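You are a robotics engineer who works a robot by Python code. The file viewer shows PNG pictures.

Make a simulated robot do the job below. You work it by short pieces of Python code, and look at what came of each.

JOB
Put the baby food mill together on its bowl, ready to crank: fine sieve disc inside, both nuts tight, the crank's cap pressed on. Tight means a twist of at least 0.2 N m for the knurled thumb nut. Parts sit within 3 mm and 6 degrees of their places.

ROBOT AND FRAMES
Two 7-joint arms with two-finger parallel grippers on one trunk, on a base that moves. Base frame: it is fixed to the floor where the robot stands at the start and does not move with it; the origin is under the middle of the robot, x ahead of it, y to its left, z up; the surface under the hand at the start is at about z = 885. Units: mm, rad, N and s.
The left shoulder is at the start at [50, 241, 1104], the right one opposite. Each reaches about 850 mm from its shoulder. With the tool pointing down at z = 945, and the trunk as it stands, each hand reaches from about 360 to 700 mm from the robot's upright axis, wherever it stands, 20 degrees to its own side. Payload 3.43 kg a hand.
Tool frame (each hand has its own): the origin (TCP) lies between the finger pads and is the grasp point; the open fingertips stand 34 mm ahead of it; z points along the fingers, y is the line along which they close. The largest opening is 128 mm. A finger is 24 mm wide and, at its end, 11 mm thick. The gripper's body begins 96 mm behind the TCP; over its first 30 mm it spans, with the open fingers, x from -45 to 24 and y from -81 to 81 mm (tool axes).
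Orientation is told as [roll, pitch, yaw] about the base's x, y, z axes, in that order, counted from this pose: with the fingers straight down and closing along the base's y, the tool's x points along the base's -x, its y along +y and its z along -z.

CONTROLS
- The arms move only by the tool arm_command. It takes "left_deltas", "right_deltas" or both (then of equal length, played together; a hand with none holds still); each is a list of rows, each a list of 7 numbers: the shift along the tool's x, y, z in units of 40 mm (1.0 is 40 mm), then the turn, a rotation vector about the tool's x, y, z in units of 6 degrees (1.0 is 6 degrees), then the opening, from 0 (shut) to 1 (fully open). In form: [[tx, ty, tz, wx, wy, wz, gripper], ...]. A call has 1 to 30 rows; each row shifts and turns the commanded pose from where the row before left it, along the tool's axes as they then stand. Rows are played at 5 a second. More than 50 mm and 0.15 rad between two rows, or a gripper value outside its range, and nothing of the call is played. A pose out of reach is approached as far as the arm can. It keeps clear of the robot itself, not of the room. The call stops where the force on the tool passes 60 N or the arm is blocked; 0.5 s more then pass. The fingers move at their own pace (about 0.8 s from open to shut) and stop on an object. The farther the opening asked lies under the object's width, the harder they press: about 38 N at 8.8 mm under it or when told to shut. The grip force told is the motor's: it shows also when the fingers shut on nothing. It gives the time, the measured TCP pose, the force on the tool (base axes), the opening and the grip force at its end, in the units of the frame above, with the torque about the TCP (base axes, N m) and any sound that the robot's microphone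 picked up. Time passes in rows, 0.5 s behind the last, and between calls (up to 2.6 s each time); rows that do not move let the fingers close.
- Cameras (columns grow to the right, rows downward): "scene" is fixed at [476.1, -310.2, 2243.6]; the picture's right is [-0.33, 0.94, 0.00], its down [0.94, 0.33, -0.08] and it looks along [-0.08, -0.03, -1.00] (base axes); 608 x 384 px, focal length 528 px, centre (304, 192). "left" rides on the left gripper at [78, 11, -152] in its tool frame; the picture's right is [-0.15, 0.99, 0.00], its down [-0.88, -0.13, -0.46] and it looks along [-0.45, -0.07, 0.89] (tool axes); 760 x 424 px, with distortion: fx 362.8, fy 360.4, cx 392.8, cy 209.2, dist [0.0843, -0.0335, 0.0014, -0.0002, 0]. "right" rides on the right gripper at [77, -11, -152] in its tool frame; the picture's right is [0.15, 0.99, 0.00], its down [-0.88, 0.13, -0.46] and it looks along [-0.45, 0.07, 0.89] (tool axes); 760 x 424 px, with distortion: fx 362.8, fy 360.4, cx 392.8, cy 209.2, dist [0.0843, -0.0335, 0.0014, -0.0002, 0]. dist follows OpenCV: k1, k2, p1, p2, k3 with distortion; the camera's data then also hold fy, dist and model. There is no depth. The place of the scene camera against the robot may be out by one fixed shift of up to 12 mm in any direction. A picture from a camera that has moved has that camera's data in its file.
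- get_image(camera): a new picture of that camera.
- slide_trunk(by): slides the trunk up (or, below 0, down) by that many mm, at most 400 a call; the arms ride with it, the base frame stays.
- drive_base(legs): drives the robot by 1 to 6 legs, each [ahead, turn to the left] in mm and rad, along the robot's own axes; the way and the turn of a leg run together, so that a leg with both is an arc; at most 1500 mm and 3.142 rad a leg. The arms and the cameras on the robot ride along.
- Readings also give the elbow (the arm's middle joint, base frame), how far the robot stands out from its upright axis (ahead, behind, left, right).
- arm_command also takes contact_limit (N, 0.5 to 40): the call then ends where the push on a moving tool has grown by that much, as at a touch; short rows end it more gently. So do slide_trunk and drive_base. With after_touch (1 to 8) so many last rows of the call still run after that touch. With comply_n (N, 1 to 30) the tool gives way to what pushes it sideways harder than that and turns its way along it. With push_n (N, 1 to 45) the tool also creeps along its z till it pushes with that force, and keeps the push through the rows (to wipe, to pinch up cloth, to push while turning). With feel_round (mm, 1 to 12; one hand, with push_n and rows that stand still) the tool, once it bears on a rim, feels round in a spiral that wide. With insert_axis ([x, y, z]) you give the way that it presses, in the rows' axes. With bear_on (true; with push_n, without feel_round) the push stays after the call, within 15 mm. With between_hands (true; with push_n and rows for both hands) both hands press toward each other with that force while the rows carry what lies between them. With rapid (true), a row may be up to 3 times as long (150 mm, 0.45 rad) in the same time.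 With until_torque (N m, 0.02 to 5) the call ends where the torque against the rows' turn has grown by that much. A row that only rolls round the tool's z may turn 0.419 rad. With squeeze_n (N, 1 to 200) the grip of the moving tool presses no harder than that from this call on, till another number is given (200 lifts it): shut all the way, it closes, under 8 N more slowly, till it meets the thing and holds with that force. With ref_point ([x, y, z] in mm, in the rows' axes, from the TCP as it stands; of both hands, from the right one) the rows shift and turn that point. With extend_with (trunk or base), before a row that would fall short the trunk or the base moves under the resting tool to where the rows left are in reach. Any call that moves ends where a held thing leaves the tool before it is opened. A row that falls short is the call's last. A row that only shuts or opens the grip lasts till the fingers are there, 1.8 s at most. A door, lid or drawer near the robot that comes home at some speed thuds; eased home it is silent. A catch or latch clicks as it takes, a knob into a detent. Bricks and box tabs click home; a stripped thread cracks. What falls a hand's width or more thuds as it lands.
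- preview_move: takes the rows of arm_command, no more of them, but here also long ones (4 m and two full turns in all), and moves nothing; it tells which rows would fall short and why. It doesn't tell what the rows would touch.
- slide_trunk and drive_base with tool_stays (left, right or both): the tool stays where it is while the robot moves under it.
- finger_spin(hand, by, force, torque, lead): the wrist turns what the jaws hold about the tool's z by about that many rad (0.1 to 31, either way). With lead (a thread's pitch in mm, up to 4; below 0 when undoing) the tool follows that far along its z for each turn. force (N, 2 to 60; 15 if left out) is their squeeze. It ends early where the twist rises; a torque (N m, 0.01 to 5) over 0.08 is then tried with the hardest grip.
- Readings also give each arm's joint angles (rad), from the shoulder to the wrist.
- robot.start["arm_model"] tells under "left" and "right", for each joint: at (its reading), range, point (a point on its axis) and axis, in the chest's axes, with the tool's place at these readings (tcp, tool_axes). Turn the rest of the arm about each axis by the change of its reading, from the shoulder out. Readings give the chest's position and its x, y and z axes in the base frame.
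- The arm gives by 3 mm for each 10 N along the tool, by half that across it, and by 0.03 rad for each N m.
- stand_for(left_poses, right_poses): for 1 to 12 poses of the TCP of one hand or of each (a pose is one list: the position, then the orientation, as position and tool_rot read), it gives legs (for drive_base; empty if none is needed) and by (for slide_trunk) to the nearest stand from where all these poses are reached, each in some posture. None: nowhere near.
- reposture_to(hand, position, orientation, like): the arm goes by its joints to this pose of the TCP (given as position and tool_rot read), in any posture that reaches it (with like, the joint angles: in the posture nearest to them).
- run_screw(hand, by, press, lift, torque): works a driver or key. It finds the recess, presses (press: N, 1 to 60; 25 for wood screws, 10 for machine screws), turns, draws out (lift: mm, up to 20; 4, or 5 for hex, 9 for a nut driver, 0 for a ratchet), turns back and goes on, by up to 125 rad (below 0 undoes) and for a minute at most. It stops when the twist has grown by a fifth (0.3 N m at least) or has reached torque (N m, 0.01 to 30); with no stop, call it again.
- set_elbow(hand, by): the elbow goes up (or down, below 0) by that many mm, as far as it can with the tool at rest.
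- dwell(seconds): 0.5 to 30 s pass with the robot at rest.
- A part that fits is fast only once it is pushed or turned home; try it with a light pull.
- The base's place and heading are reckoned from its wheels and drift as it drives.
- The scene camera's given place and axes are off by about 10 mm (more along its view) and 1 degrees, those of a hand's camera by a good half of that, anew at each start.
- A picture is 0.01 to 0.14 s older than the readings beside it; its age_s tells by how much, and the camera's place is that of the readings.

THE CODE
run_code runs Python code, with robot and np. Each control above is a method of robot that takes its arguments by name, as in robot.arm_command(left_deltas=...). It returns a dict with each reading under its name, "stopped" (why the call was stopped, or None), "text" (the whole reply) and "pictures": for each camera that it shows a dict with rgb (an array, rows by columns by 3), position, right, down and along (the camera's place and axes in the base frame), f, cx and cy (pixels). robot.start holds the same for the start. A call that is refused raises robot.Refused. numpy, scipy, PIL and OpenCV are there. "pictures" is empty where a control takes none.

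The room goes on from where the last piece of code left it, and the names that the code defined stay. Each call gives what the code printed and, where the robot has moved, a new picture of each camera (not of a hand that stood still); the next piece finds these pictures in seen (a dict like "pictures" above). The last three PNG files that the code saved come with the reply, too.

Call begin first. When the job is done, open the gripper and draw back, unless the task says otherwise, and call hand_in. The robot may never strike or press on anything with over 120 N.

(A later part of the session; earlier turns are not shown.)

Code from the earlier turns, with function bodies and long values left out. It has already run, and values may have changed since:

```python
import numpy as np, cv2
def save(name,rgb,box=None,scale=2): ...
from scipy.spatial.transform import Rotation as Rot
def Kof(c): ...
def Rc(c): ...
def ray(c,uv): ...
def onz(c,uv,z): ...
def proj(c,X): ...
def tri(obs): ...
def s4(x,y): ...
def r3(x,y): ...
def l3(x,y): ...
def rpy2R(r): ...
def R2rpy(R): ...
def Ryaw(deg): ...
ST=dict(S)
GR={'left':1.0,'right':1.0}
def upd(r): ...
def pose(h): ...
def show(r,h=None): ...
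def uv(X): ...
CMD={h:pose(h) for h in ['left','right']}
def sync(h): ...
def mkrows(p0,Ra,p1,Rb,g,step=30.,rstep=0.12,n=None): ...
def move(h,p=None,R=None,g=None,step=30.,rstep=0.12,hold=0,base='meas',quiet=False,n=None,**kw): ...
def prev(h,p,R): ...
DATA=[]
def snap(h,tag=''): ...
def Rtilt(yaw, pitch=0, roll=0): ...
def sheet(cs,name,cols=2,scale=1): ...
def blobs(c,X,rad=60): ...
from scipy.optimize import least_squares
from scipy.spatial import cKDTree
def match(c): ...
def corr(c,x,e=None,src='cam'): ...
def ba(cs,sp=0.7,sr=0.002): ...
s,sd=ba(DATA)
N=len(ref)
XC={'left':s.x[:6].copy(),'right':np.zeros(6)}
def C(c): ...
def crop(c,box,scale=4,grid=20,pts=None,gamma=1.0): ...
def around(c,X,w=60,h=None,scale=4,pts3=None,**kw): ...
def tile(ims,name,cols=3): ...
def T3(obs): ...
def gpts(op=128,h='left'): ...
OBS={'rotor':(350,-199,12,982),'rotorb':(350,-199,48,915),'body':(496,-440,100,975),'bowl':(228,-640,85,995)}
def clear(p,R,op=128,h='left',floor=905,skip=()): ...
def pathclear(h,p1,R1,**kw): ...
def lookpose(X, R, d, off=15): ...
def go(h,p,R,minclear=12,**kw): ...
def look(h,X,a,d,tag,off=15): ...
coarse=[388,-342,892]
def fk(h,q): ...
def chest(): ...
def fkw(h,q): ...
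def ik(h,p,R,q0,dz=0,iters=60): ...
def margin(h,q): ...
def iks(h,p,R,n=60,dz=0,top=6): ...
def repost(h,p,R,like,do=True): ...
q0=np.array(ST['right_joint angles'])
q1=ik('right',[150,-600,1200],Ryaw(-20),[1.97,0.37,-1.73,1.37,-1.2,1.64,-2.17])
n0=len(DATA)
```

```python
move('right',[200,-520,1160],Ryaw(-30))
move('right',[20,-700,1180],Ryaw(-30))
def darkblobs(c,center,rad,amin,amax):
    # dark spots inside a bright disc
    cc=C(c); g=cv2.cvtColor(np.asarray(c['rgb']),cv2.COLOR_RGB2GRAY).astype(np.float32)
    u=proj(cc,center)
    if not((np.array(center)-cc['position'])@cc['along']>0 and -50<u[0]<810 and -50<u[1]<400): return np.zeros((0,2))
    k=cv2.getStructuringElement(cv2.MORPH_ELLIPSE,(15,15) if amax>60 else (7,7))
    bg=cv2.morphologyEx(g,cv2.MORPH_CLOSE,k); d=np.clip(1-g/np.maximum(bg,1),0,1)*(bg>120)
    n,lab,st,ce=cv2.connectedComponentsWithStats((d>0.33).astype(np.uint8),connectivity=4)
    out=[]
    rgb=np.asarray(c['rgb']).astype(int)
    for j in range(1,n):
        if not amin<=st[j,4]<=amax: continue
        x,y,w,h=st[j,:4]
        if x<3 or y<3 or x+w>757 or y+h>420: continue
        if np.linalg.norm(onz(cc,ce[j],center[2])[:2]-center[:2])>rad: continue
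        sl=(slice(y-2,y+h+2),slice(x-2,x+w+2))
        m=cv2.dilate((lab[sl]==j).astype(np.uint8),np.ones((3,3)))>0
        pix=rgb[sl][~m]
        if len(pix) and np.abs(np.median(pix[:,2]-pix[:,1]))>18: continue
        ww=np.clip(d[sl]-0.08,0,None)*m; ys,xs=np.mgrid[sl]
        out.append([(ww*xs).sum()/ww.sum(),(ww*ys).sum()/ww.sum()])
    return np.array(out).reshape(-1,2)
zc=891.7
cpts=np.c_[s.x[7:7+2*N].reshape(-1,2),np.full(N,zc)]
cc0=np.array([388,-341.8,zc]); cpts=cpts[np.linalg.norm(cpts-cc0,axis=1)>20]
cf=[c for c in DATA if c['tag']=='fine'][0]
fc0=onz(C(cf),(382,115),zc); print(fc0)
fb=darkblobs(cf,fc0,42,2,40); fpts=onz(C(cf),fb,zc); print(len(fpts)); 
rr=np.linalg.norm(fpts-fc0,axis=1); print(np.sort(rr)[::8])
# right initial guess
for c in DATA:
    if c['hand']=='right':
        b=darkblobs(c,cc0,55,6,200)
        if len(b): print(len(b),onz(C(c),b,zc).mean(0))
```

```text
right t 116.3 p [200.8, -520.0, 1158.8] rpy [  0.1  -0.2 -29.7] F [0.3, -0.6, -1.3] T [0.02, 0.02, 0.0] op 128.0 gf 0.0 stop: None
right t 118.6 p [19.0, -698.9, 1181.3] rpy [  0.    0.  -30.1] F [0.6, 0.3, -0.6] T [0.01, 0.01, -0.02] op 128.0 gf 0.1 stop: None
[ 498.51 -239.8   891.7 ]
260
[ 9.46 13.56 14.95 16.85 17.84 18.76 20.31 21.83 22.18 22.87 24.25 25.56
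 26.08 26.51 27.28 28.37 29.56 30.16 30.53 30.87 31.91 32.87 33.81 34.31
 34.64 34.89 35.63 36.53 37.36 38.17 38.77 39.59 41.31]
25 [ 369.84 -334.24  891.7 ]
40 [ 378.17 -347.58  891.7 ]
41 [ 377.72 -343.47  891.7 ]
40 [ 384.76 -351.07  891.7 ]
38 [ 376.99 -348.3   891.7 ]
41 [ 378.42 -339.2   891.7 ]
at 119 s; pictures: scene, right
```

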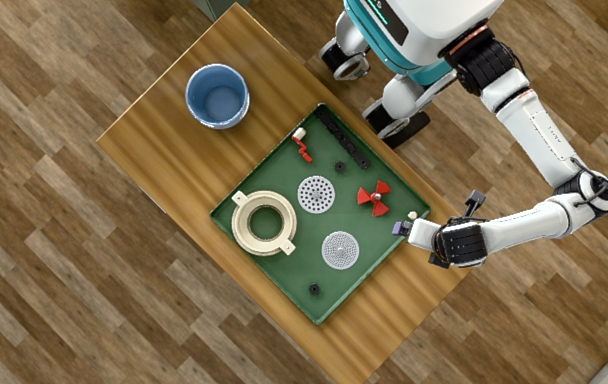

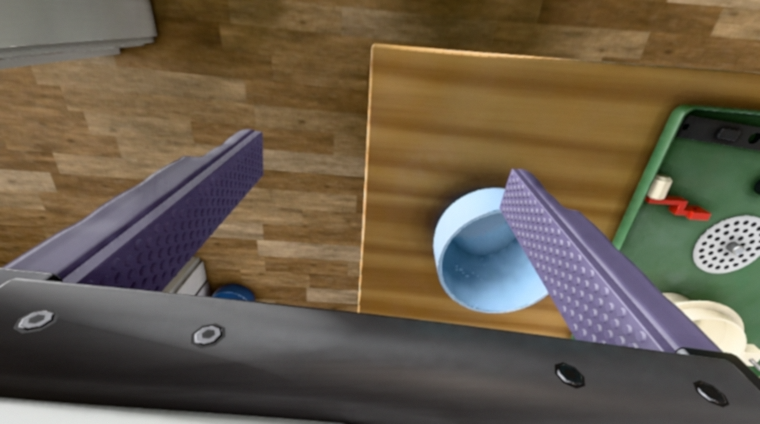

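```python
def matchpat(c,b,pts,search,tol):
    if len(b)<8: return None
    W=onz(C(c),b,pts[0,2])[:,:2]; T=cKDTree(pts[:,:2]); best=(-1,None)
    for dx in np.arange(-search,search+.01,tol/1.5):
        for dy in np.arange(-search,search+.01,tol/1.5):
            d,_=T.query(W+[dx,dy]); sc_=np.exp(-(d/tol)**2).sum()
            if sc_>best[0]: best=(sc_,np.array([dx,dy]))
    W2=W+best[1]
    for it in range(4):
        d,i=T.query(W2); ok=d<tol*1.3
        if ok.sum()<8: return None
        A=np.c_[W,np.ones(len(W))]; M=np.linalg.lstsq(A[ok],pts[i[ok],:2],rcond=None)[0]; W2=A@M
    d,i=T.query(W2); ok=d<tol*0.45
    if ok.sum()<0.55*len(b) or ok.sum()<8: return None
    return i[ok],b[ok],best[1]
def rematch(srch_r):
    for k,c in enumerate(DATA):
        sr=srch_r if c['hand']=='right' else 4
        c['mc']=matchpat(c,darkblobs(c,cc0,40+sr,6,260),cpts,sr,1.6)
        c['mf']=matchpat(c,darkblobs(c,fc0,43,2,50),fpts,2.2,0.8) if (c['hand']=='left' and np.linalg.norm(c['position']-fc0)<360) else None
        print(k,c['tag'],[None if m is None else (len(m[0]),m[2]) for m in (c['mc'],c['mf'])])
rematch(14)
```

```text
0 cal0 [(33, array([ 1.33, -0.8 ])), None]
1 cal1 [(33, array([-1.87, -0.8 ])), None]
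2 cal2 [(33, array([0.27, 0.27])), None]
3 cal3 [(33, array([-0.8 ,  0.27])), None]
4 cal4 [(33, array([1.33, 0.27])), None]
5 cal5 [(33, array([1.33, 0.27])), None]
6 cal6 [(33, array([0.27, 0.27])), None]
7 cal7 [(33, array([0.27, 0.27])), None]
8 cal8 [(33, array([ 0.27, -0.8 ])), None]
9 cal9 [(33, array([0.27, 0.27])), None]
10 crank [(15, array([1.33, 1.33])), None]
11 crank [(15, array([1.33, 1.33])), None]
12 crank [(16, array([0.27, 0.27])), None]
13 bridge [(15, array([1.33, 0.27])), None]
14 nutA [(33, array([ 1.33, -0.8 ])), None]
15 rotor [(23, array([0.27, 0.27])), None]
16 rotor [(30, array([-0.8, -0.8])), None]
17 cap [(29, array([ 0.27, -1.87])), (98, array([ 1.53, -1.13]))]
18 cap [None, (250, array([ 1.53, -1.13]))]
19 fine [None, (260, array([-0.07, -0.07]))]
20 nutB [None, None]
21 body [None, None]
22 body [None, None]
23 body [(15, array([-0.8 ,  0.27])), None]
24 body [(33, array([-0.8, -0.8])), None]
25 bowl [None, None]
26 bowl [None, None]
27 bowl [None, None]
28 rcal [(20, array([9.47, 3.07])), None]
29 rcal [(33, array([9.47, 6.27])), None]
30 rcal [(33, array([10.53,  2.  ])), None]
31 rcal [(33, array([3.07, 9.47])), None]
32 rcal [(33, array([10.53,  6.27])), None]
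33 rcal [(33, array([ 9.47, -2.27])), None]
at 119 s; pictures: none, as the robot has not moved
```

```python
def nuthole(c,X,sr=7):
    cc=C(c); u=proj(cc,X); dist=(np.array(X)-cc['position'])@cc['along']
    if dist<50 or not(25<u[0]<735 and 20<u[1]<300): return None
    g=cv2.GaussianBlur(cv2.cvtColor(np.asarray(c['rgb']),cv2.COLOR_RGB2GRAY).astype(np.float32),(0,0),0.7)
    s_=362/dist; r=int(sr*s_)+1
    x,y=int(round(u[0])),int(round(u[1]))
    L=cv2.GaussianBlur(g,(0,0),1.5*s_)
    w=L[y-r:y+r+1,x-r:x+r+1]; j=np.unravel_index(w.argmin(),w.shape); y,x=y-r+j[0],x-r+j[1]
    R_=int(5.5*s_)+1; ys,xs=np.mgrid[y-R_:y+R_+1,x-R_:x+R_+1]; rr=np.hypot(xs-x,ys-y); w=g[y-R_:y+R_+1,x-R_:x+R_+1]
    if w.shape!=rr.shape: return None
    ring=w[(rr>4.2*s_)&(rr<5.5*s_)]; bg=np.median(ring); lo=w[rr<1.2*s_].mean()
    if bg>80 or lo>0.65*bg or ring.std()>7: return None
    ww=np.clip((bg-w)/(bg-lo)-0.3,0,0.45)*(rr<5*s_)
    return np.array([(ww*xs).sum(),(ww*ys).sum()])/ww.sum()
nA=T3([(DATA[14],(382,141)),(DATA[11],(556.3,84.5))]);nB=T3([(DATA[19],(363,274)),(DATA[20],(382,163)),(DATA[21],(602,159))]);print(nA,nB)
def getextra():
    for c in DATA: c['ex']={k:u for k,u in (('A',nuthole(c,nA[0],4)),('B',nuthole(c,nB[0],4))) if u is not None}
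def ba2(fitf=False,sp=0.6,sr=0.0015):
    cs=[c for c in DATA if c.get('mc') or c.get('mf') or c.get('ex')]
    Nc=len(cpts); 
    def unpack(z):
        X={'left':z[:6],'right':z[6:12]}; zz=z[12]; ex={'A':z[13:16],'B':z[16:19]}
        fp=z[19:23]; ff={'left':z[23],'right':z[24]}
        cp=np.c_[z[25:25+2*Nc].reshape(-1,2),np.full(Nc,zz)]; E=z[25+2*Nc:].reshape(-1,6)
        d=fpts[:,:2]-fc0[:2]; F=np.c_[fc0[:2]+fp[:2]+d@np.array([[1+fp[2],fp[3]],[-fp[3],1+fp[2]]]),np.full(len(d),zz)]
        return X,ex,F,cp,E,ff
    def f(z):
        X,ex,F,cp,E,ff=unpack(z)
        out=[z[:3]/8,z[3:6]/0.012,z[6:9]/8,z[9:12]/0.012,z[23:25]/(0.01 if fitf else 1e-5)]
        for c,e in zip(cs,E):
            cc=corr(c,X[c['hand']],e); k=1+ff[c['hand']]; cc['f']=c['f']*k; cc['fy']=c['fy']*k
            if c.get('mc'): out.append(((proj(cc,cp[c['mc'][0]])-c['mc'][1])/0.25).ravel())
            if c.get('mf'): out.append(((proj(cc,F[c['mf'][0][::3]])-c['mf'][1][::3])/0.4).ravel())
            for k,u in c.get('ex',{}).items(): out.append((proj(cc,ex[k])-u)/0.3)
            out+=[e[:3]/sp,e[3:]/sr]
        return np.concatenate(out)
    z0=np.r_[XC['left'],XC['right'],zc,nA[0],nB[0],np.zeros(6),cpts[:,:2].ravel(),np.zeros(6*len(cs))]
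    six=[1,1,1,.003,.003,.003]
    s=least_squares(f,z0,x_scale=np.r_[six,six,np.ones(9),.01,.01,.01,.01,np.ones(2*Nc),np.tile(six,len(cs))],loss='soft_l1',f_scale=2,max_nfev=15)
    sd=np.sqrt(np.diag(np.linalg.inv(s.jac.T@s.jac)))
    X,ex,F,cp,E,ff=unpack(s.x)
    for h,o in (('left',0),('right',6)): print(h,X[h][:3],np.degrees(X[h][3:]),'sd',sd[o:o+3],np.degrees(sd[o+3:o+6]))
    print('z',s.x[12],sd[12],ex,'ff',ff,sd[23:25],'rms',np.sqrt(np.mean(s.fun**2)),'E sd',E[:,:3].std(0),np.degrees(E[:,3:].std(0)),'cost',s.cost)
    return X,ex,F,cp,E,cs
getextra()
for c in DATA:
    if c['hand']=='right': c['ex']={}
res=ba2()
XC.update(res[0]); nA=(res[1]['A'],);nB=(res[1]['B'],)
getextra(); print([(k,list(c['ex'])) for k,c in enumerate(DATA) if c['ex']])
res=ba2(); resf=ba2(True)
```

```text
(array([ 302.15, -307.31,  901.46]), array([-0.7,  1.3,  1.1, -1.4])) (array([ 613.65, -273.58,  902.86]), array([-1.4, -0.5,  0.9, -0.7,  0.7,  0.7]))
left [  0.05  -0.01 -10.36] [-0.03  0.07  0.06] sd [0.37 0.49 0.62] [0.05 0.05 0.06]
right [1.51 3.53 1.25] [-0.63  0.21  0.09] sd [0.88 1.21 0.78] [0.19 0.12 0.11]
z 890.3607485160773 0.6399244024381805 {'A': array([ 302.2 , -306.95,  901.53]), 'B': array([ 613.56, -273.41,  902.77])} ff {'left': np.float64(0.00020466502418564164), 'right': np.float64(0.00014698772558061594)} [0. 0.] rms 2.1608365910766443 E sd [0.32 0.3  0.18] [0.05 0.06 0.03] cost 2201.7668756482526
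[(0, ['A']), (1, ['A', 'B']), (2, ['B']), (3, ['A', 'B']), (4, ['A']), (5, ['A', 'B']), (6, ['A']), (7, ['A']), (8, ['A']), (9, ['A', 'B']), (10, ['A']), (11, ['A']), (12, ['A']), (13, ['A']), (14, ['A']), (15, ['A']), (18, ['B']), (19, ['B']), (20, ['B']), (21, ['B']), (22, ['B']), (23, ['B']), (24, ['A', 'B']), (28, ['A']), (29, ['A']), (31, ['A']), (32, ['A'])]
left [  0.41   0.19 -11.23] [-0.06  0.02  0.06] sd [0.37 0.48 0.6 ] [0.05 0.05 0.06]
right [1.89 3.69 3.27] [-0.6   0.28 -0.06] sd [0.69 0.83 0.66] [0.12 0.1  0.08]
z 891.1643471775569 0.6274498316475919 {'A': array([ 302.26, -306.43,  901.99]), 'B': array([ 613.6 , -273.29,  902.92])} ff {'left': np.float64(1.930603846037592e-06), 'right': np.float64(1.8728056419510102e-06)} [0. 0.] rms 0.8593923361876229 E sd [0.34 0.28 0.16] [0.05 0.06 0.03] cost 632.9834546088839
left [  0.92   0.25 -10.7 ] [-0.04 -0.06  0.09] sd [0.36 0.48 0.71] [0.05 0.05 0.06]
right [1.59 3.24 2.92] [-0.47  0.41 -0.14] sd [0.65 0.75 1.22] [0.11 0.1  0.08]
z 890.9279349092774 0.61709743539056 {'A': array([ 302.24, -306.43,  902.51]), 'B': array([ 613.6 , -273.36,  903.08])} ff {'left': np.float64(-0.0016811288260972143), 'right': np.float64(0.019047491591206347)} [0. 0.] rms 0.358737980980138 E sd [0.35 0.31 0.24] [0.06 0.05 0.03] cost 125.1032096697462
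at 119 s; pictures: none, as the robot has not moved
```

```python
XC={'left':np.r_[resf[0]['left'],-0.0017,0,0,0],'right':np.r_[resf[0]['right'],0.019,0,0,0]}
_corr=corr
def corr(c,x,e=None):
    c2=_corr(c,x,e)
    if len(x)>6:
        c2['f']=c['f']*(1+x[6]); c2['fy']=c['fy']*(1+x[6]); c2['cx']=c['cx']+x[7]; c2['cy']=c['cy']+x[8]; c2['dist']=np.array(c['dist'],float)+[x[9],0,0,0,0]
    return c2
cpts=resf[3].copy(); fpts=resf[2].copy(); zc=cpts[0,2]; cc0[2]=zc; fc0[2]=zc
def ba3(sp=0.6,sr=0.0012):
    cs=[c for c in DATA if c.get('mc') or c.get('mf') or c.get('ex')]
    Nc=len(cpts); pri=np.array([8,8,8,.012,.012,.012,.015,4,4,0.01])
    def unpack(z):
        X={'left':z[:10],'right':z[10:20]}; zz=z[20]; ex={'A':z[21:24],'B':z[24:27]}
        fp=z[27:32]
        cp=np.c_[z[32:32+2*Nc].reshape(-1,2),np.full(Nc,zz)]; E=z[32+2*Nc:].reshape(-1,6)
        d=fpts[:,:2]-fc0[:2]; F=np.c_[fc0[:2]+fp[:2]+d@np.array([[1+fp[2],fp[3]],[-fp[3],1+fp[2]]]),np.full(len(d),zz+fp[4])]
        return X,ex,F,cp,E
    def f(z):
        X,ex,F,cp,E=unpack(z)
        out=[z[:10]/pri,z[10:20]/pri,z[31:32]/1.0]
        for c,e in zip(cs,E):
            cc=corr(c,X[c['hand']],e)
            if c.get('mc'): out.append(((proj(cc,cp[c['mc'][0]])-c['mc'][1])/0.15).ravel())
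            if c.get('mf'): out.append(((proj(cc,F[c['mf'][0][::3]])-c['mf'][1][::3])/0.3).ravel())
            for k,u in c.get('ex',{}).items(): out.append((proj(cc,ex[k])-u)/0.25)
            out+=[e[:3]/sp,e[3:]/sr]
        return np.concatenate(out)
    z0=np.r_[XC['left'],XC['right'],zc,nA[0],nB[0],np.zeros(5),cpts[:,:2].ravel(),np.zeros(6*len(cs))]
    six=[1,1,1,.003,.003,.003]; ten=six+[.003,1,1,.003]
    s=least_squares(f,z0,x_scale=np.r_[ten,ten,np.ones(9),.01,.01,1,np.ones(2*Nc),np.tile(six,len(cs))],loss='soft_l1',f_scale=2,max_nfev=15)
    sd=np.sqrt(np.diag(np.linalg.inv(s.jac.T@s.jac)))
    X,ex,F,cp,E=unpack(s.x); u=np.array([1,1,1,57.3,57.3,57.3,100,1,1,100])
    for h,o in (('left',0),('right',10)): print(h,X[h]*u,'sd',sd[o:o+10]*u)
    print('z',s.x[20],sd[20],s.x[27:32],ex,'rms',np.sqrt(np.mean(s.fun**2)),'E sd',E[:,:3].std(0),np.degrees(E[:,3:].std(0)),'cost',s.cost)
    return X,ex,F,cp,E,cs
res3=ba3()
XC.update(res3[0]); nA=(res3[1]['A'],);nB=(res3[1]['B'],); fpts=res3[2]; cpts=res3[3]
for c,e in zip(res3[5],res3[4]): c['e']=e; print(c['tag'],e[:3],np.degrees(e[3:]))
def C(c): return corr(c,XC[c['hand']],c.get('e'))
```

```text
left [  1.01   0.11 -10.67  -0.01  -0.14   0.07  -0.14  -0.4   -0.16  -0.01] sd [0.34 0.43 0.81 0.07 0.05 0.05 0.19 0.25 0.45 0.08]
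right [ 1.48  3.53  3.33 -0.45  0.47 -0.19  1.83  0.13  0.59  0.01] sd [0.57 0.63 1.53 0.18 0.16 0.07 0.44 0.73 1.16 0.4 ]
z 890.5585915158522 0.5812305396643902 [-0.05  0.08  0.    0.    0.  ] {'A': array([ 302.16, -306.45,  902.13]), 'B': array([ 613.55, -273.34,  902.82])} rms 0.5026204980181849 E sd [0.31 0.29 0.21] [0.05 0.05 0.03] cost 223.79649005670598
cal0 [ 0.17 -0.03  0.09] [-0.01 -0.04  0.  ]
cal1 [-1.04 -0.53  0.18] [-0.1   0.15 -0.07]
cal2 [ 0.24  0.13 -0.25] [ 0.04 -0.02  0.02]
cal3 [-0.37  0.27 -0.23] [0.04 0.08 0.03]
cal4 [0.57 0.19 0.21] [ 0.04 -0.1   0.  ]
cal5 [ 0.45  0.14 -0.29] [ 0.05 -0.07 -0.  ]
cal6 [-0.23  0.38 -0.01] [0.04 0.02 0.03]
cal7 [ 0.03 -0.01  0.09] [-0.   -0.01 -0.02]
cal8 [ 0.16 -0.3   0.17] [-0.06 -0.03 -0.  ]
cal9 [-0.13 -0.27  0.09] [-0.05  0.01  0.  ]
crank [ 0.34  0.47 -0.03] [ 0.06 -0.03  0.02]
crank [ 0.07  0.42 -0.05] [ 0.05 -0.01  0.05]
crank [-0.1  -0.43 -0.5 ] [-0.07  0.03 -0.02]
bridge [ 0.04  0.13 -0.08] [ 0.02 -0.    0.01]
nutA [ 0.3  -0.35  0.3 ] [-0.05 -0.05  0.01]
rotor [-0.03  0.33 -0.05] [0.05 0.   0.01]
rotor [-0.26 -0.03  0.11] [-0.01  0.02 -0.01]
cap [0.08 0.35 0.18] [ 0.   -0.01  0.04]
cap [ 0.15  0.08 -0.09] [ 0.02 -0.    0.01]
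fine [-0.19 -0.22  0.08] [-0.03  0.02  0.  ]
nutB [-0.03  0.21 -0.09] [0.02 0.01 0.01]
body [ 0.18 -0.06  0.07] [-0.   -0.03 -0.02]
body [ 0.16 -0.13  0.13] [-0.01 -0.04 -0.02]
body [ 0.1  -0.43 -0.1 ] [-0.07 -0.02 -0.01]
body [-0.22 -0.28 -0.4 ] [-0.09  0.03 -0.01]
rcal [0.14 0.41 0.37] [ 0.14 -0.1   0.04]
rcal [ 0.71 -0.39  0.03] [-0.06 -0.07 -0.04]
rcal [-0.05  0.53 -0.25] [0.07 0.05 0.03]
rcal [ 0.11 -0.07  0.34] [-0.01 -0.05 -0.  ]
rcal [ 0.36  0.13 -0.26] [-0.01  0.04 -0.02]
rcal [-0.18 -0.08 -0.05] [-0.02  0.04  0.06]
at 119 s; pictures: none, as the robot has not moved
```

```python
tile([crop(DATA[21],(235,0,535,210),2.6),crop(DATA[22],(245,0,545,210),2.6),crop(DATA[19],(0,20,220,310),2),crop(DATA[20],(0,20,220,310),2)],'a.png',2)
tile([crop(DATA[25],(280,0,520,220),3),crop(DATA[26],(280,0,520,220),3),crop(DATA[27],(280,0,520,220),3),crop(DATA[32],(85,100,345,260),2.8)],'b.png',2)
```

```text
at 119 s; pictures: a.png, b.png
```

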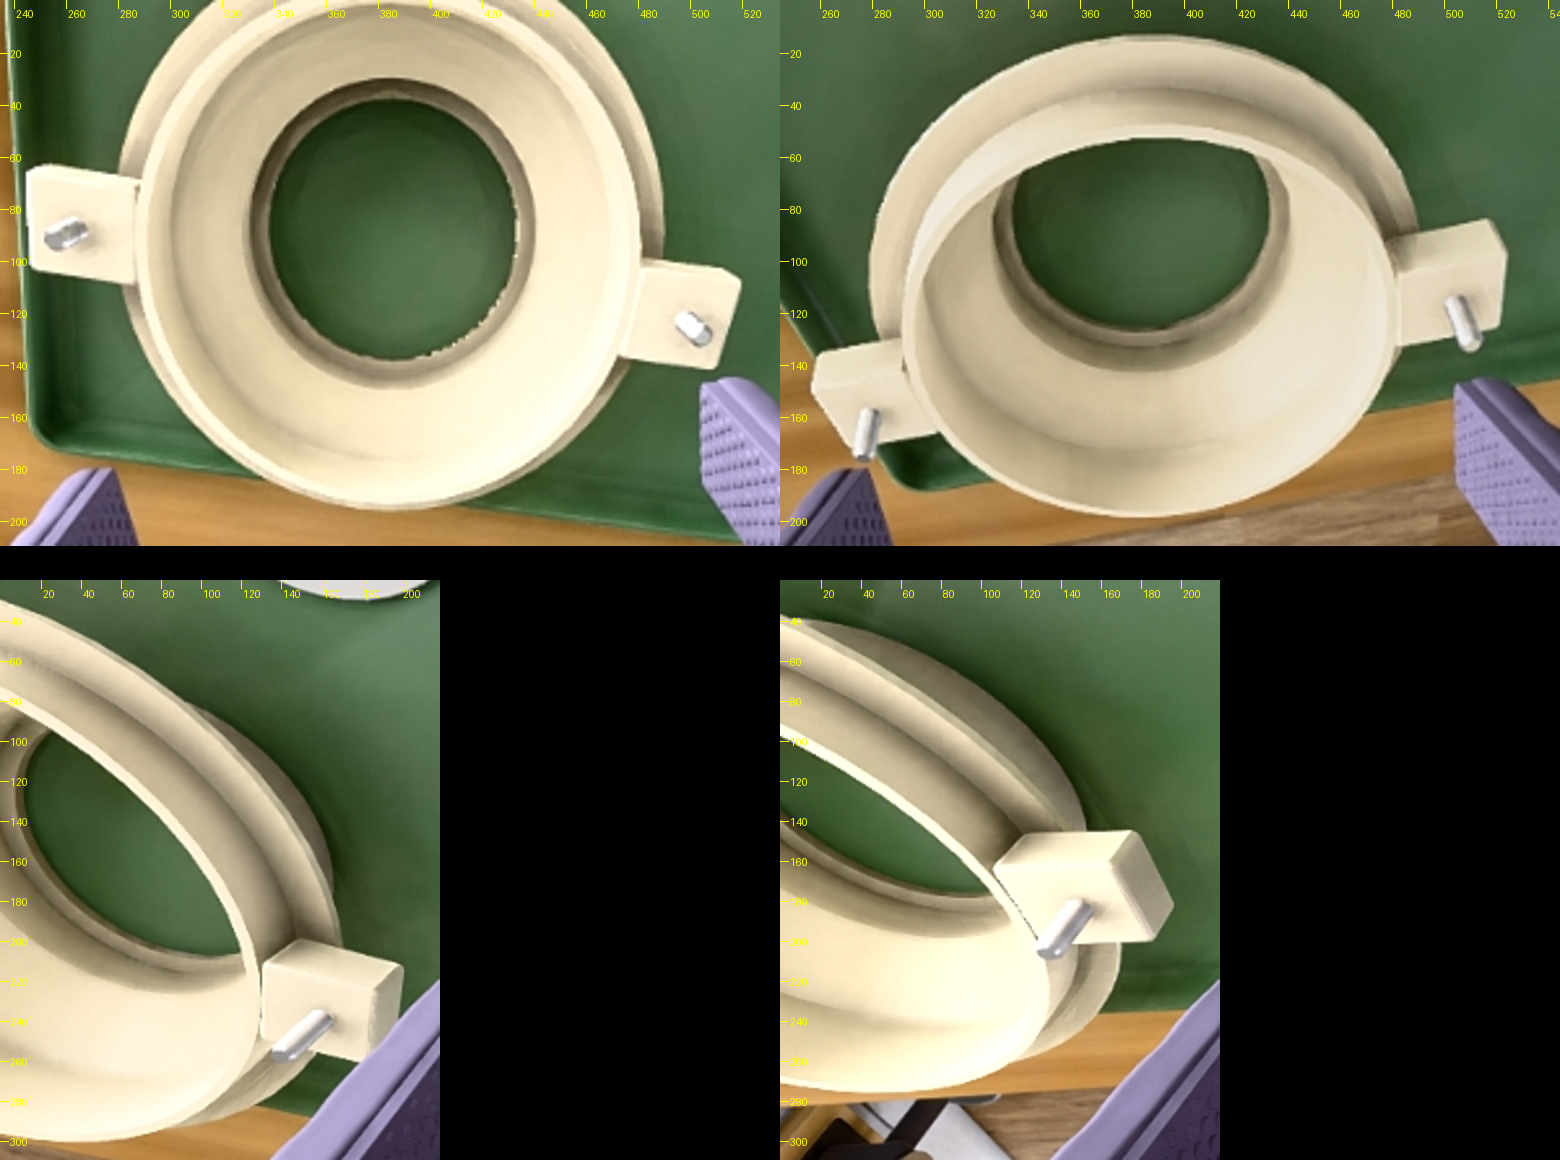

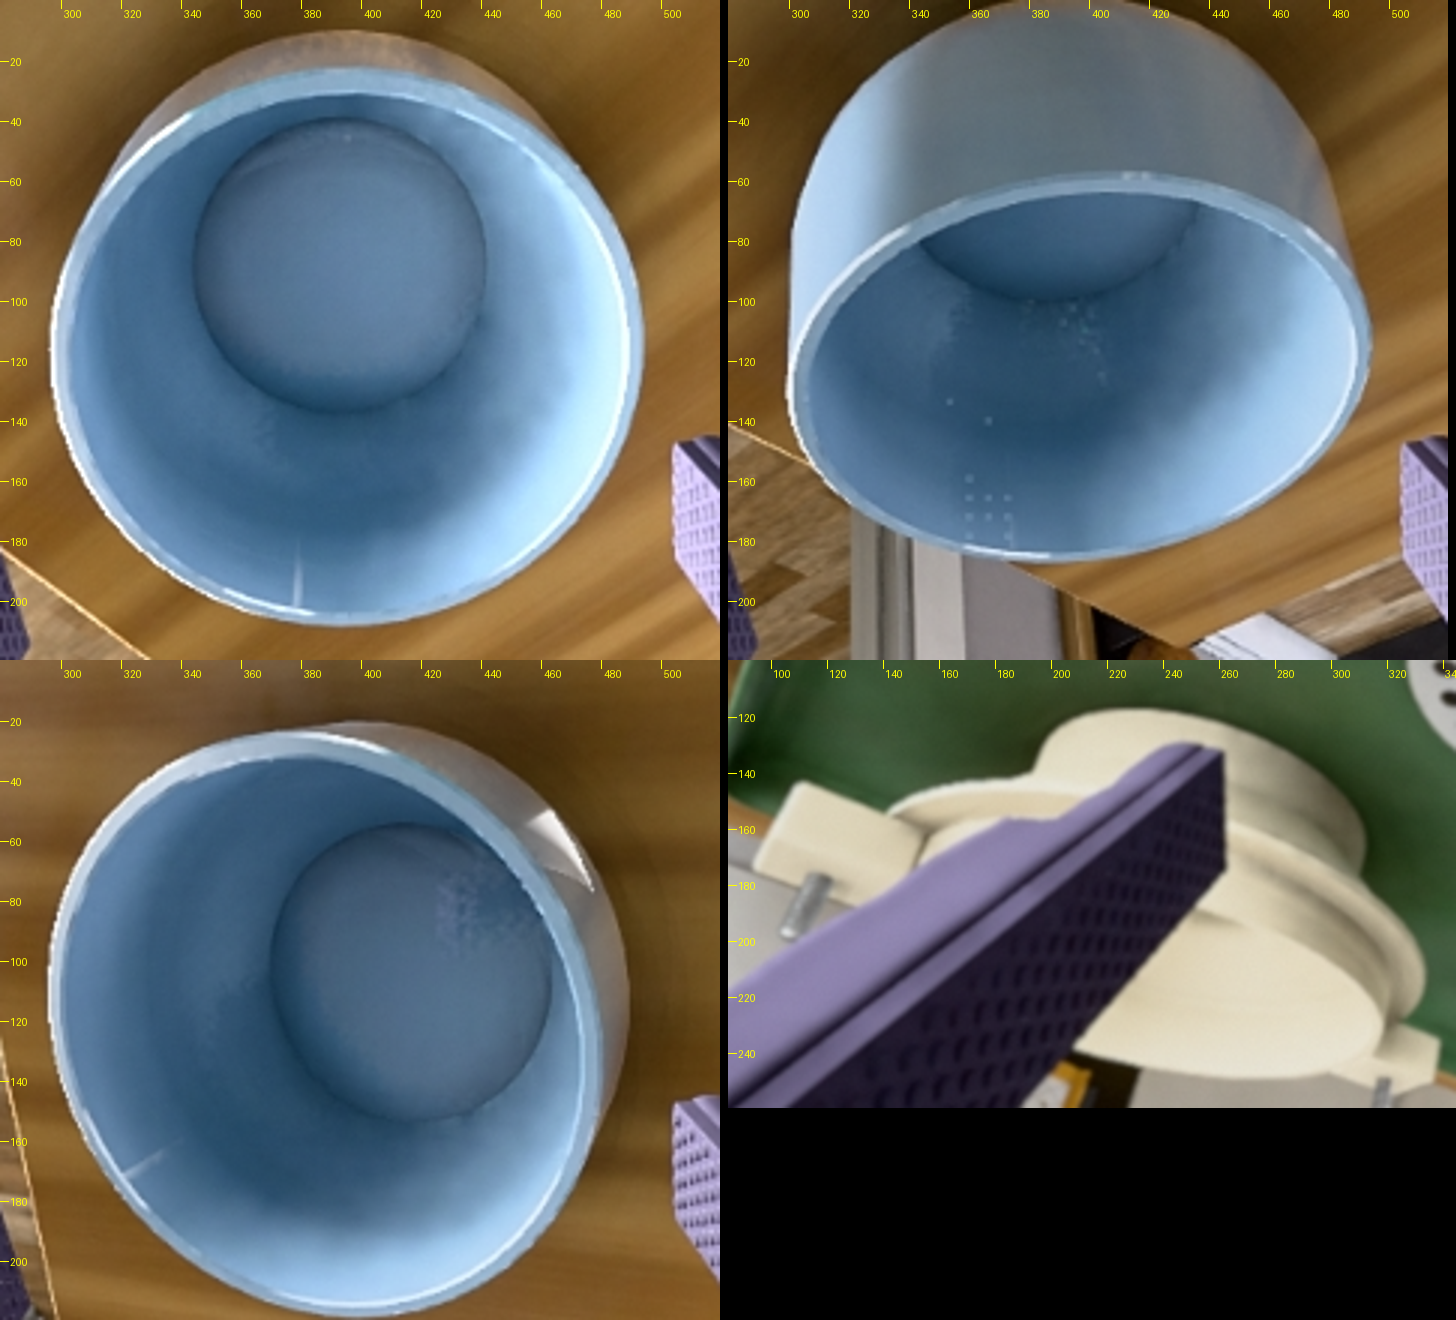

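```python
from scipy.ndimage import map_coordinates
def circ(c4,n=90,a0=0,a1=2*np.pi):
    a=np.linspace(a0,a1,n,endpoint=False); return np.c_[c4[0]+c4[3]*np.cos(a),c4[1]+c4[3]*np.sin(a),np.full(n,c4[2])]
def fitpts(obs,x0,fix=()):
    obs=[(C(c),np.array(u,float).reshape(-1,2)) for c,u in obs if len(u)]
    rays=[(cc['position'],ray(cc,u)) for cc,u in obs]; x0=np.array(x0,float)
    def f(x):
        o=[]
        for p,v in rays:
            W=p+v*((x[2]-p[2])/v[:,2])[:,None]; o.append(np.hypot(W[:,0]-x[0],W[:,1]-x[1])-x[3])
        o.append([(x[i]-x0[i])*100 for i in fix])
        return np.concatenate(o)
    s=least_squares(f,x0,loss='cauchy',f_scale=0.5); return s.x,np.median(np.abs(s.fun))
def edgepts(c,P3,sr=3,thr=6,chan=None,pol=0,Pout=None):
    cc=C(c); u=proj(cc,P3); t=np.gradient(u,axis=0); t/=np.linalg.norm(t,axis=1)[:,None]+1e-9; nn=np.c_[t[:,1],-t[:,0]]
    if Pout is not None: nn*=np.sign(((proj(cc,Pout)-u)*nn).sum(1))[:,None]
    img=np.asarray(c['rgb']).astype(float); ss=np.arange(-sr-1,sr+1.01,0.25); out=[]
    for p,n_ in zip(u,nn):
        if not(sr+2<p[0]<758-sr and sr+2<p[1]<420-sr): continue
        q=p+ss[:,None]*n_
        pr=np.stack([map_coordinates(img[...,k],[q[:,1],q[:,0]],order=1) for k in range(3)],1)
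        d=pr[6:]-pr[:-6]
        g=np.linalg.norm(d,axis=1) if chan is None else (d@np.array(chan))*pol
        j=g.argmax()
        if g[j]<thr or j<2 or j>len(g)-3: continue
        w=np.clip(g-0.6*g[j],0,None)*(np.abs(np.arange(len(g))-j)<=5)
        out.append(p+n_*((w*ss[3:-3]).sum()/w.sum()))
    return np.array(out).reshape(-1,2)
def refine(cs,x,sr=2,it=2,fix=(),**kw):
    for i in range(it):
        obs=[(c,edgepts(c,circ(x,120),sr,Pout=circ(x+np.array([0,0,0,1]),120),**kw)) for c in cs]; x,e=fitpts(obs,x,fix)
    return x,e
D=DATA
def b3(pts,ox,oy): return [(280+(x-ox)/3-.5,(y-oy)/3-.5) for x,y in pts]
bowlo,e=fitpts([(D[25],b3([(50,350),(345,627),(644,340),(345,66),(130,540),(560,535)],0,0)),(D[26],b3([(787,390),(1050,563),(1372,340),(1120,171)],728,0)),(D[27],b3([(48,980),(360,1316),(603,1070),(310,731)],0,660))],[228,-640,980,78]);print('bowl outer',bowlo,e)
bowli,e=fitpts([(D[25],b3([(69,350),(345,613),(627,340),(345,93)],0,0)),(D[26],b3([(807,390),(1050,551),(1354,340),(1120,192)],728,0)),(D[27],b3([(66,980),(360,1302),(582,1070),(310,757)],0,660))],[228,-640,980,74]);print('bowl inner',bowli,e)
bowlb,e=fitpts([(D[25],b3([(193,262),(340,413),(487,262),(340,116)],0,0)),(D[26],b3([(1050,300),(922,240)],728,0)),(D[27],b3([(270,970),(420,1122),(552,975),(405,822)],0,660))],[228,-640,890,50]);print('bowl bottom',bowlb,e)
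def a26(pts,ox,x0): return [(x0+(x-ox)/2.6-.5,y/2.6-.5) for x,y in pts]
rim,e=fitpts([(D[21],a26([(137,240),(390,510),(640,230),(200,75)],0,235)),(D[22],a26([(903,330),(1140,517),(1400,315),(1160,123)],780,245))],[496,-440,950,70]);print('rim',rim,e)
fl,e=fitpts([(D[21],a26([(119,175),(664,230),(175,40),(610,50)],0,235)),(D[22],a26([(869,280),(1150,35),(1415,215)],780,245))],[496,-440,935,82]);print('flange',fl,e)
ho,e=fitpts([(D[21],a26([(268,230),(392,361),(516,230),(392,99)],0,235)),(D[22],a26([(1013,215),(1140,326),(1270,210)],780,245))],[496,-440,892,42]);print('hole',ho,e)
ne,e=fitpts([(D[21],a26([(250,230),(392,388),(535,230),(392,78)],0,235)),(D[22],a26([(993,230),(1140,371),(1290,220)],780,245))],[496,-440,905,47]);print('neck',ne,e)
st1=T3([(D[21],(257.5,90.5)),(D[22],(277,174)),(D[3],(139,78)),(D[6],(284,268.5)),(D[8],(320,291.5))]);print(st1)
st2=T3([(D[21],(503.5,128)),(D[22],(509.5,131)),(D[19],(141,256.5)),(D[20],(134,204)),(D[6],(423,246.5)),(D[9],(461.5,284))]);print(st2)
print(np.linalg.norm(st1[0]-st2[0]),(st1[0]+st2[0])/2)
```

```text
bowl outer [ 236.81 -644.44  979.65   74.63] 0.3436718895868083
bowl inner [ 237.13 -645.31  978.08   70.06] 0.3106370240279688
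bowl bottom [ 237.1  -644.97  891.81   46.85] 0.1413641468038911
rim [ 497.7  -440.69  953.72   69.54] 0.29124457182916785
flange [ 493.95 -439.09  938.75   78.23] 0.09219130718929591
hole [ 496.26 -440.41  886.33   42.15] 0.11770031330216568
neck [ 495.41 -440.6   906.18   46.82] 0.14920779801934714
(array([ 457.46, -515.02,  972.18]), array([-1.9,  0.7, -0. , -0.2,  2.5,  1.8, -0.5,  0.2,  0. , -0.1]))
(array([ 533.57, -365.46,  972.56]), array([ 0.3,  1.2,  0.3,  0.3,  0.6, -1.6, -0.5, -0.7,  0.2,  0.8, -0.7,
       -0.5]))
167.81764726928236 [ 495.51 -440.24  972.37]
at 119 s; pictures: none, as the robot has not moved
```

```python
OBS['bowl']=(237,-645,78,982); OBS['body']=(495.5,-440.3,100,975)
move('left',[450,-160,1060],Ryaw(20),g=0)
move('left',[450,-160,935],Ryaw(20),hold=3)
c=snap('left','shut')
r=move('left',[450,-160,915],Ryaw(20),step=1.0,contact_limit=3)
print(r['text'])
r=upd(robot.dwell(seconds=1)); show(r,'left')
c2=snap('left','touch')
r=move('left',[450,-160,960],Ryaw(20),hold=2)
tp,tR=c['tp'],c['tR']
tile([around(c,tp+tR@[0,0,25],70,60,6,pts3=[tp+np.array([[12,0,34],[-12,0,34],[12,11,34],[12,-11,34],[0,0,34]])@tR.T])],'a.png',1)
```

```text
left t 119.9 p [452.0, -159.7, 1057.6] rpy [ 0.2  0.  20.1] F [-1.0, -0.1, -0.1] T [-0.03, 0.01, 0.0] op 0.0 gf 30.2 stop: None
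left t 121.5 p [450.2, -158.6, 937.9] rpy [-0.1  0.2 20.1] F [0.2, 0.2, -1.2] T [0.01, 0.0, -0.03] op 0.0 gf 29.7 stop: None
left t 125.6 p [449.4, -161.9, 923.1] rpy [-0.1  0.2 20.1] F [1.0, 0.7, 0.4] T [-0.01, 0.02, 0.0] op 0.0 gf 29.5 stop: stopped in row 18 (left hand): the force on the tool changed by as much as was asked; the commanded pose now lies on the row's line, as far along as the tool got
t: 125.6
left_position: [449.4, -161.9, 923.1]
left_tool_rot: [-0.001, 0.003, 0.35]
left_wrist_force: [1.0, 0.7, 0.4]
left_torque: [-0.01, 0.02, 0.0]
left_opening: 0.0
left_gripper_force: 29.5
left_joint angles: [1.946, 1.354, -2.114, 1.874, -1.546, 1.379, -1.66]
left_elbow: [306.1, 95.3, 1217.2]
right_position: [19.1, -698.6, 1181.6]
right_tool_rot: [-0.002, 0.002, -0.526]
right_wrist_force: [0.8, -0.2, 0.8]
right_torque: [0.0, 0.02, 0.03]
right_opening: 128.0
right_gripper_force: 0.0
right_joint angles: [2.251, 0.988, -1.669, 1.876, -1.058, 1.902, -2.293]
right_elbow: [-251.2, -771.5, 1310.6]
left joints allow a turn about the tool's z of: [1.222, -4.538]
trunk travel left (down, up): [-366.0, 35.0]
robot x, y, heading: [-120.7, -260.1, -0.641]
stands out: [467.0, 280.0, 604.0, 553.0]
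chest position: [-120.1, -259.9, 1194.7]
chest axes: [[0.8041, -0.5944, 0.0001], [0.5944, 0.8041, 0.0], [-0.0001, 0.0, 1.0]]
stopped in row 18 (left hand): the force on the tool changed by as much as was asked; the commanded pose now lies on the row's line, as far along as the tool got
left t 126.6 p [449.5, -161.8, 923.1] rpy [-0.1  0.2 20.1] F [0.4, -0.8, 0.1] T [0.02, 0.0, 0.04] op 0.0 gf 29.5 stop: None
left t 127.5 p [450.7, -159.3, 959.7] rpy [ 0.  -0.4 19.9] F [-0.2, 0.7, 0.5] T [0.02, 0.01, 0.0] op 0.0 gf 29.1 stop: None
at 128 s; pictures: scene, left, a.png
```

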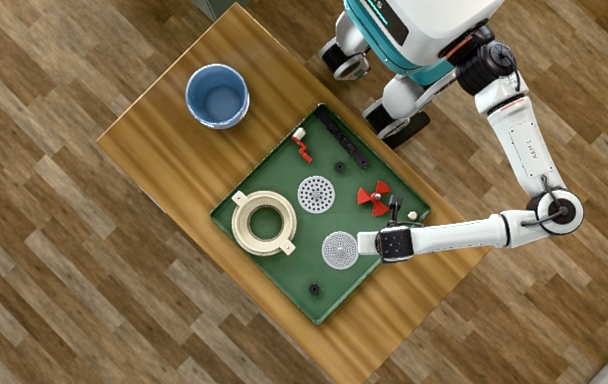

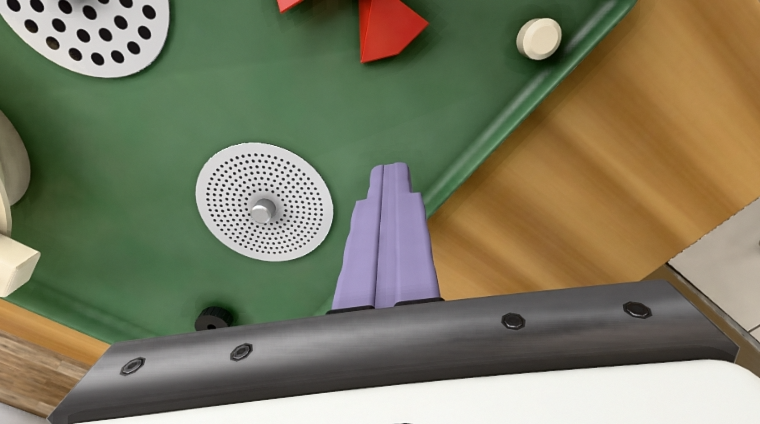

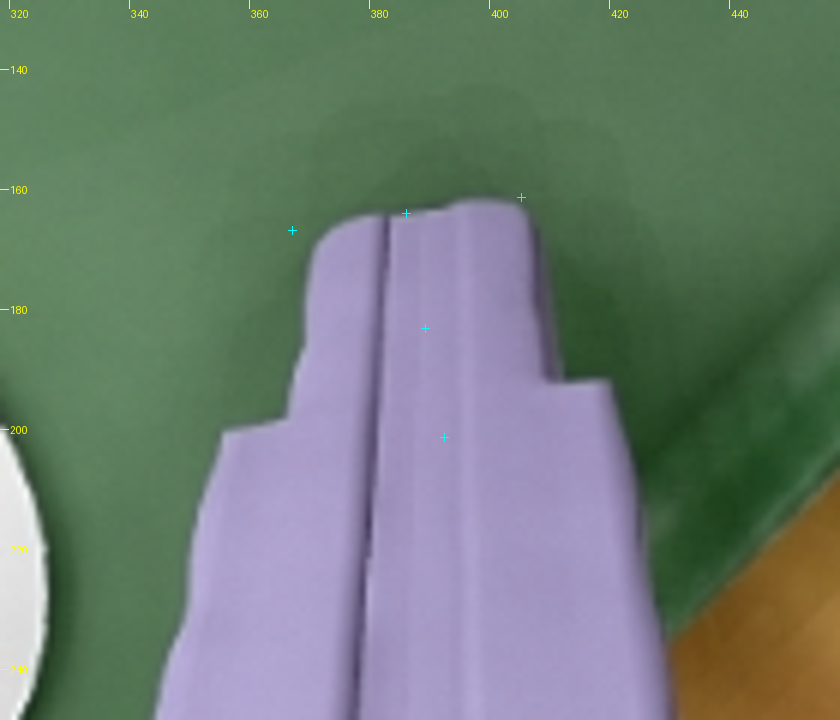

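```python
def mount(c):
    return c['tR'].T@(c['position']-c['tp']), np.degrees(Rot.from_matrix(c['tR'].T@Rc(c)).as_rotvec())
def rep(h):
    r=upd(robot.dwell(seconds=1)); c=snap(h,'test'); DATA.pop()
    print(ST[h+'_position'],np.degrees(ST[h+'_tool_rot']),c['position'],*mount(c),ST['chest position'])
rep('left');rep('left');rep('left')
sync('left'); p0=CMD['left'][0].copy()
for d in ([0,0,40],[30,0,40],[0,0,40],[0,30,40],[0,0,40],[0,0,0]):
    r=move('left',p0+d,CMD['left'][1],base='cmd',quiet=True)
    print('target',p0+d,'got',r['left_position'],r['t']); rep('left');rep('left')
```

```text
[450.8, -159.3, 959.4] [ 0.   -0.4  19.94] [ 374.2 -175.  1110.7] [  76.3    11.36 -151.84] [-20.08 -23.21  96.26] [-120.0, -259.9, 1194.8]
[450.8, -159.3, 959.4] [ 0.   -0.4  19.94] [ 374.2 -175.  1110.7] [  76.3    11.36 -151.84] [-20.08 -23.22  96.25] [-120.0, -259.9, 1194.8]
[450.8, -159.3, 959.4] [ 0.   -0.4  19.94] [ 374.2 -175.  1110.7] [  76.3    11.36 -151.84] [-20.08 -23.21  96.25] [-120.0, -259.9, 1194.8]
target [ 450.8 -159.3  999.4] got [450.2, -160.0, 998.7] 131.3
[450.1, -160.0, 998.6] [ 0.   -0.4  19.94] [ 371.8 -176.4 1151.4] [  78.13   11.28 -153.35] [-20.09 -23.29  96.33] [-120.0, -259.9, 1194.8]
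[450.1, -160.0, 998.6] [ 0.   -0.4  19.94] [ 371.8 -176.3 1151.4] [  78.09   11.38 -153.35] [-20.09 -23.29  96.33] [-120.0, -259.9, 1194.8]
target [ 480.8 -159.3  999.4] got [479.7, -160.9, 999.2] 134.0
[481.2, -159.4, 1000.4] [ 0.   -0.34 20.11] [ 404.  -175.6 1153.2] [  77.15   11.33 -153.27] [-20.07 -23.19  96.48] [-120.0, -259.9, 1194.8]
[481.1, -159.4, 1000.3] [ 0.   -0.34 20.11] [ 404.  -175.6 1153.2] [  77.05   11.3  -153.37] [-20.07 -23.18  96.49] [-120.0, -259.9, 1194.8]
target [ 450.8 -159.3  999.4] got [449.4, -160.5, 999.0] 136.6
[449.0, -160.4, 999.1] [-0.06 -0.4  19.94] [ 372.9 -176.9 1152. ] [  76.09   10.29 -153.45] [-20.1  -23.17  96.29] [-120.0, -259.9, 1194.8]
[449.0, -160.5, 999.2] [-0.06 -0.4  19.94] [ 372.9 -176.9 1152. ] [  76.06   10.38 -153.35] [-20.1  -23.18  96.3 ] [-120.0, -259.9, 1194.8]
target [ 450.8 -129.3  999.4] got [449.1, -128.6, 999.3] 139.2
[449.1, -128.9, 999.2] [ 0.   -0.34 20.  ] [ 372.7 -145.4 1152.6] [  76.51   10.62 -153.86] [-20.01 -23.24  96.4 ] [-120.0, -259.9, 1194.8]
[449.1, -129.0, 999.2] [ 0.   -0.34 20.  ] [ 372.7 -145.4 1152.6] [  76.48   10.71 -153.86] [-20.   -23.25  96.4 ] [-120.0, -259.9, 1194.8]
target [ 450.8 -159.3  999.4] got [450.1, -159.5, 1000.0] 141.8
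[450.2, -159.2, 1000.0] [ 0.   -0.34 20.  ] [ 372.3 -176.  1151.6] [  78.04   10.85 -152.07] [-20.09 -23.34  96.3 ] [-120.4, -260.2, 1196.2]
[450.2, -159.2, 1000.0] [ 0.   -0.34 20.  ] [ 372.3 -176.  1151.6] [  78.04   10.85 -152.07] [-20.1  -23.34  96.3 ] [-120.4, -260.2, 1196.2]
target [ 450.8 -159.3  959.4] got [449.3, -159.7, 959.9] 144.6
[449.2, -159.8, 960.2] [ 0.   -0.34 20.  ] [ 372.3 -175.8 1112.8] [  76.82   11.26 -153.06] [-20.07 -23.27  96.42] [-120.4, -260.2, 1196.2]
[449.2, -159.8, 960.2] [ 0.   -0.34 20.  ] [ 372.3 -175.9 1112.8] [  76.85   11.17 -153.06] [-20.08 -23.27  96.43] [-120.4, -260.2, 1196.2]
at 147 s; pictures: scene
```

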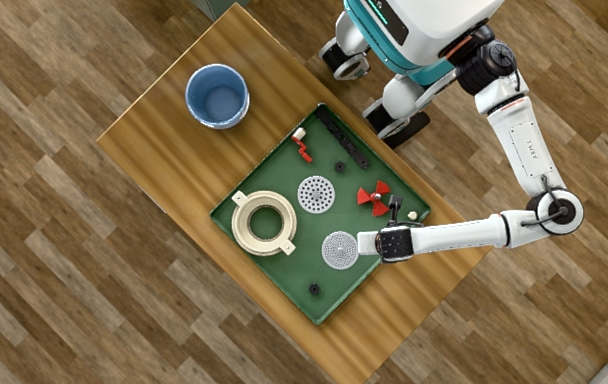

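```python
MS={'left':[],'right':[]}
for c in DATA: MS[c['hand']].append((c['tR'].T@(c['position']-c['tp']),c['tR'].T@Rc(c)))
for t in ([76.3,11.36,-151.84],[78.1,11.3,-153.35],[77.1,11.3,-153.3],[76.1,10.3,-153.4],[76.5,10.7,-153.86],[78.04,10.85,-152.07],[76.83,11.2,-153.06]):
    MS['left'].append((np.array(t),MS['left'][len(MS['left'])-7][1]))
def MT(h): return np.mean([m[0] for m in MS[h]],0), Rot.from_matrix(np.array([m[1] for m in MS[h]])).mean().as_matrix()
print(MT('left')[0],np.std([m[0] for m in MS['left']],0),MT('right')[0])
def camtool(c):
    t,Rm=MT(c['hand']); R=Rc(c)@Rm.T; return c['position']-R@t,R
def toolcam(c):
    # the camera, corrected, expressed in the tool frame of its own hand
    t,Rm=MT(c['hand']); c2=dict(c); c2['position']=t; c2['right'],c2['down'],c2['along']=Rm.T
    c2=corr(c2,XC[c['hand']]); c2.pop('hand'); return c2
cs_=[c for c in DATA if c['tag']=='shut'][0]; tc=toolcam(cs_)
tile([around(tc,[0,0,25],70,60,6,pts3=[np.array([[12,0,34],[-12,0,34],[12,11,34],[12,-11,34],[0,0,34],[12,0,0],[12,0,-30]])])],'a.png',1)
PV={'left':1.0,'right':1.0}
def fuse(h,c=None,w=None):
    p,R=pose(h); var=0.6
    if c is not None:
        pc,Rc_=camtool(c); p=0.3*p+0.7*pc; R=Rot.from_matrix(np.array([R,Rc_])).mean().as_matrix(); var=0.2
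    p0,Ra=CMD[h]; k=PV[h]/(PV[h]+var) if w is None else w
    if np.linalg.norm(p-p0)>3.5 : k=1.0; PV[h]=var
    else: PV[h]*=(1-k)
    rv=Rot.from_matrix(Ra.T@R).as_rotvec()
    CMD[h]=(p0+k*(p-p0),Ra@Rot.from_rotvec(rv*max(k,0.5)).as_matrix())
    return p-p0
def snap(h,tag='',keep=True):
    r=robot.get_image(camera=h); c=dict(r['pictures'][h]); c['hand']=h; c['tp'],c['tR']=pose(h); c['tag']=tag; c['op']=ST[h+'_opening']
    if keep: DATA.append(c)
    return c
def mv(h,p=None,R=None,g=None,step=30.,rstep=0.12,hold=3,d=None,quiet=False,free=True,n=None,**kw):
    p0,Ra=CMD[h]
    if d is not None: p=p0+np.array(d,float)
    if p is None: p=p0
    if R is None: R=Ra
    p=np.array(p,float)
    if g is not None: GR[h]=g
    rows=mkrows(p0,Ra,p,R,GR[h],step,rstep,n)+[[0,0,0,0,0,0,GR[h]]]*hold
    for i in range(0,len(rows),30):
        r=upd(robot.arm_command(**{h+'_deltas':rows[i:i+30]},**kw))
        if r['stopped']: break
    L=np.linalg.norm(p-p0); e=None
    if r['stopped']:
        pm,Rm=pose(h)
        if 'as far along' in r['stopped'] and L>1e-6:
            u=(p-p0)/L; s_=(pm-p0)@u; CMD[h]=(p0+u*s_,Ra@Rot.from_rotvec(Rot.from_matrix(Ra.T@R).as_rotvec()*np.clip(s_/L,0,1)).as_matrix()); PV[h]+=0.3
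        else: sync(h); PV[h]=1.0
    else:
        CMD[h]=(p,R); PV[h]+=0.01+(0.002*L)**2
        if free and hold>=2:
            c=snap(h,keep=False); MS[h].append((c['tR'].T@(c['position']-c['tp']),c['tR'].T@Rc(c))); e=fuse(h,c)
    if not quiet:
        print(h[0],'t',r['t'],'cmd',CMD[h][0],np.degrees(R2rpy(CMD[h][1])),'meas',r[h+'_position'],'e',e,'F',r[h+'_wrist_force'],'T',r[h+'_torque'],'op',r[h+'_opening'],'gf',r[h+'_gripper_force'],'|',(r['stopped'] or '')[:90],'|',sound(r))
    return r
def sound(r):
    return [l for l in r['text'].split('\n') if any(w in l.lower() for w in ('sound','heard','click','thud','short'))]
def prev(h,p,R):
    p0,Ra=CMD[h]
    rows=mkrows(p0,Ra,np.array(p,float),R,GR[h],40,0.14)
    if len(rows)>30: rows=mkrows(p0,Ra,np.array(p,float),R,GR[h],n=30)
    return robot.preview_move(**{h+'_deltas':rows})['text']
def go(h,p,R=None,minclear=12,chk=True,**kw):
    if R is None: R=CMD[h][1]
    if chk:
        cl_=pathclear(h,p,R)
        if cl_[0]<minclear: raise Exception('NOT CLEAR %s'%(cl_,))
    t=prev(h,p,R)
    if 'every row' not in t: raise Exception('REACH '+t)
    return mv(h,p,R,**kw)
sync('right');sync('left')
```

```text
[  76.93   11.59 -152.87] [0.88 0.83 0.75] [  77.42  -11.57 -152.78]
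at 147 s; pictures: a.png
```

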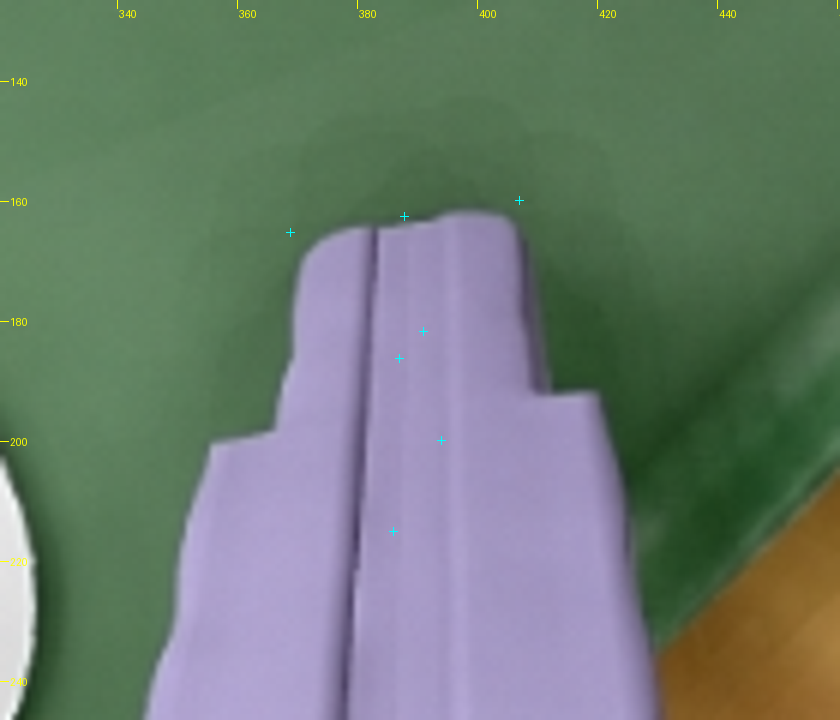

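```python
MFIX={'left':np.array([77.0,11.0,-152.9])}
_MT=MT
def MT(h):
    t,R=_MT(h); return MFIX.get(h,t),R
def dirv(deg): return np.array([np.cos(np.radians(deg)),np.sin(np.radians(deg)),0])
bc=np.array([495.5,-440.3,953.5]); gp=bc+67*dirv(153)
mv('left',[450,-200,1060],Ryaw(30),g=32/128)
go('left',[gp[0],gp[1],1050],Ryaw(63))
r=mv('left',[gp[0],gp[1],1005],Ryaw(63),step=15)
c=snap('left','bodypre')
tile([around(c,bc,200,130,3.5,pts3=[circ([*bc,68.5],120),circ([*bc,65.5],120),circ([*bc[:2],938,78],120),[st1[0],st2[0]],gp])],'a.png',1)
```

```text
l t 148.0 cmd [ 451.85 -200.11 1059.91] [-0.08 -0.11 30.15] meas [452.1, -200.6, 1060.3] e [ 2.19 -0.13 -0.1 ] F [-0.1, -0.1, 0.6] T [-0.01, 0.01, -0.01] op 32.0 gf 0.1 |  | []
l t 150.6 cmd [ 434.94 -410.97 1049.32] [ 0.07  0.19 62.99] meas [434.7, -411.4, 1049.6] e [-1.34 -1.7  -1.07] F [-0.5, -0.1, 0.4] T [0.01, 0.03, 0.02] op 32.0 gf 0.1 |  | []
l t 151.8 cmd [ 435.34 -409.98 1005.16] [-0.04 -0.07 62.99] meas [435.0, -409.4, 1005.0] e [-1.09 -0.23  0.38] F [-0.4, -0.9, -0.4] T [-0.01, 0.01, -0.02] op 32.0 gf 0.1 |  | []
at 152 s; pictures: scene, left, a.png
```

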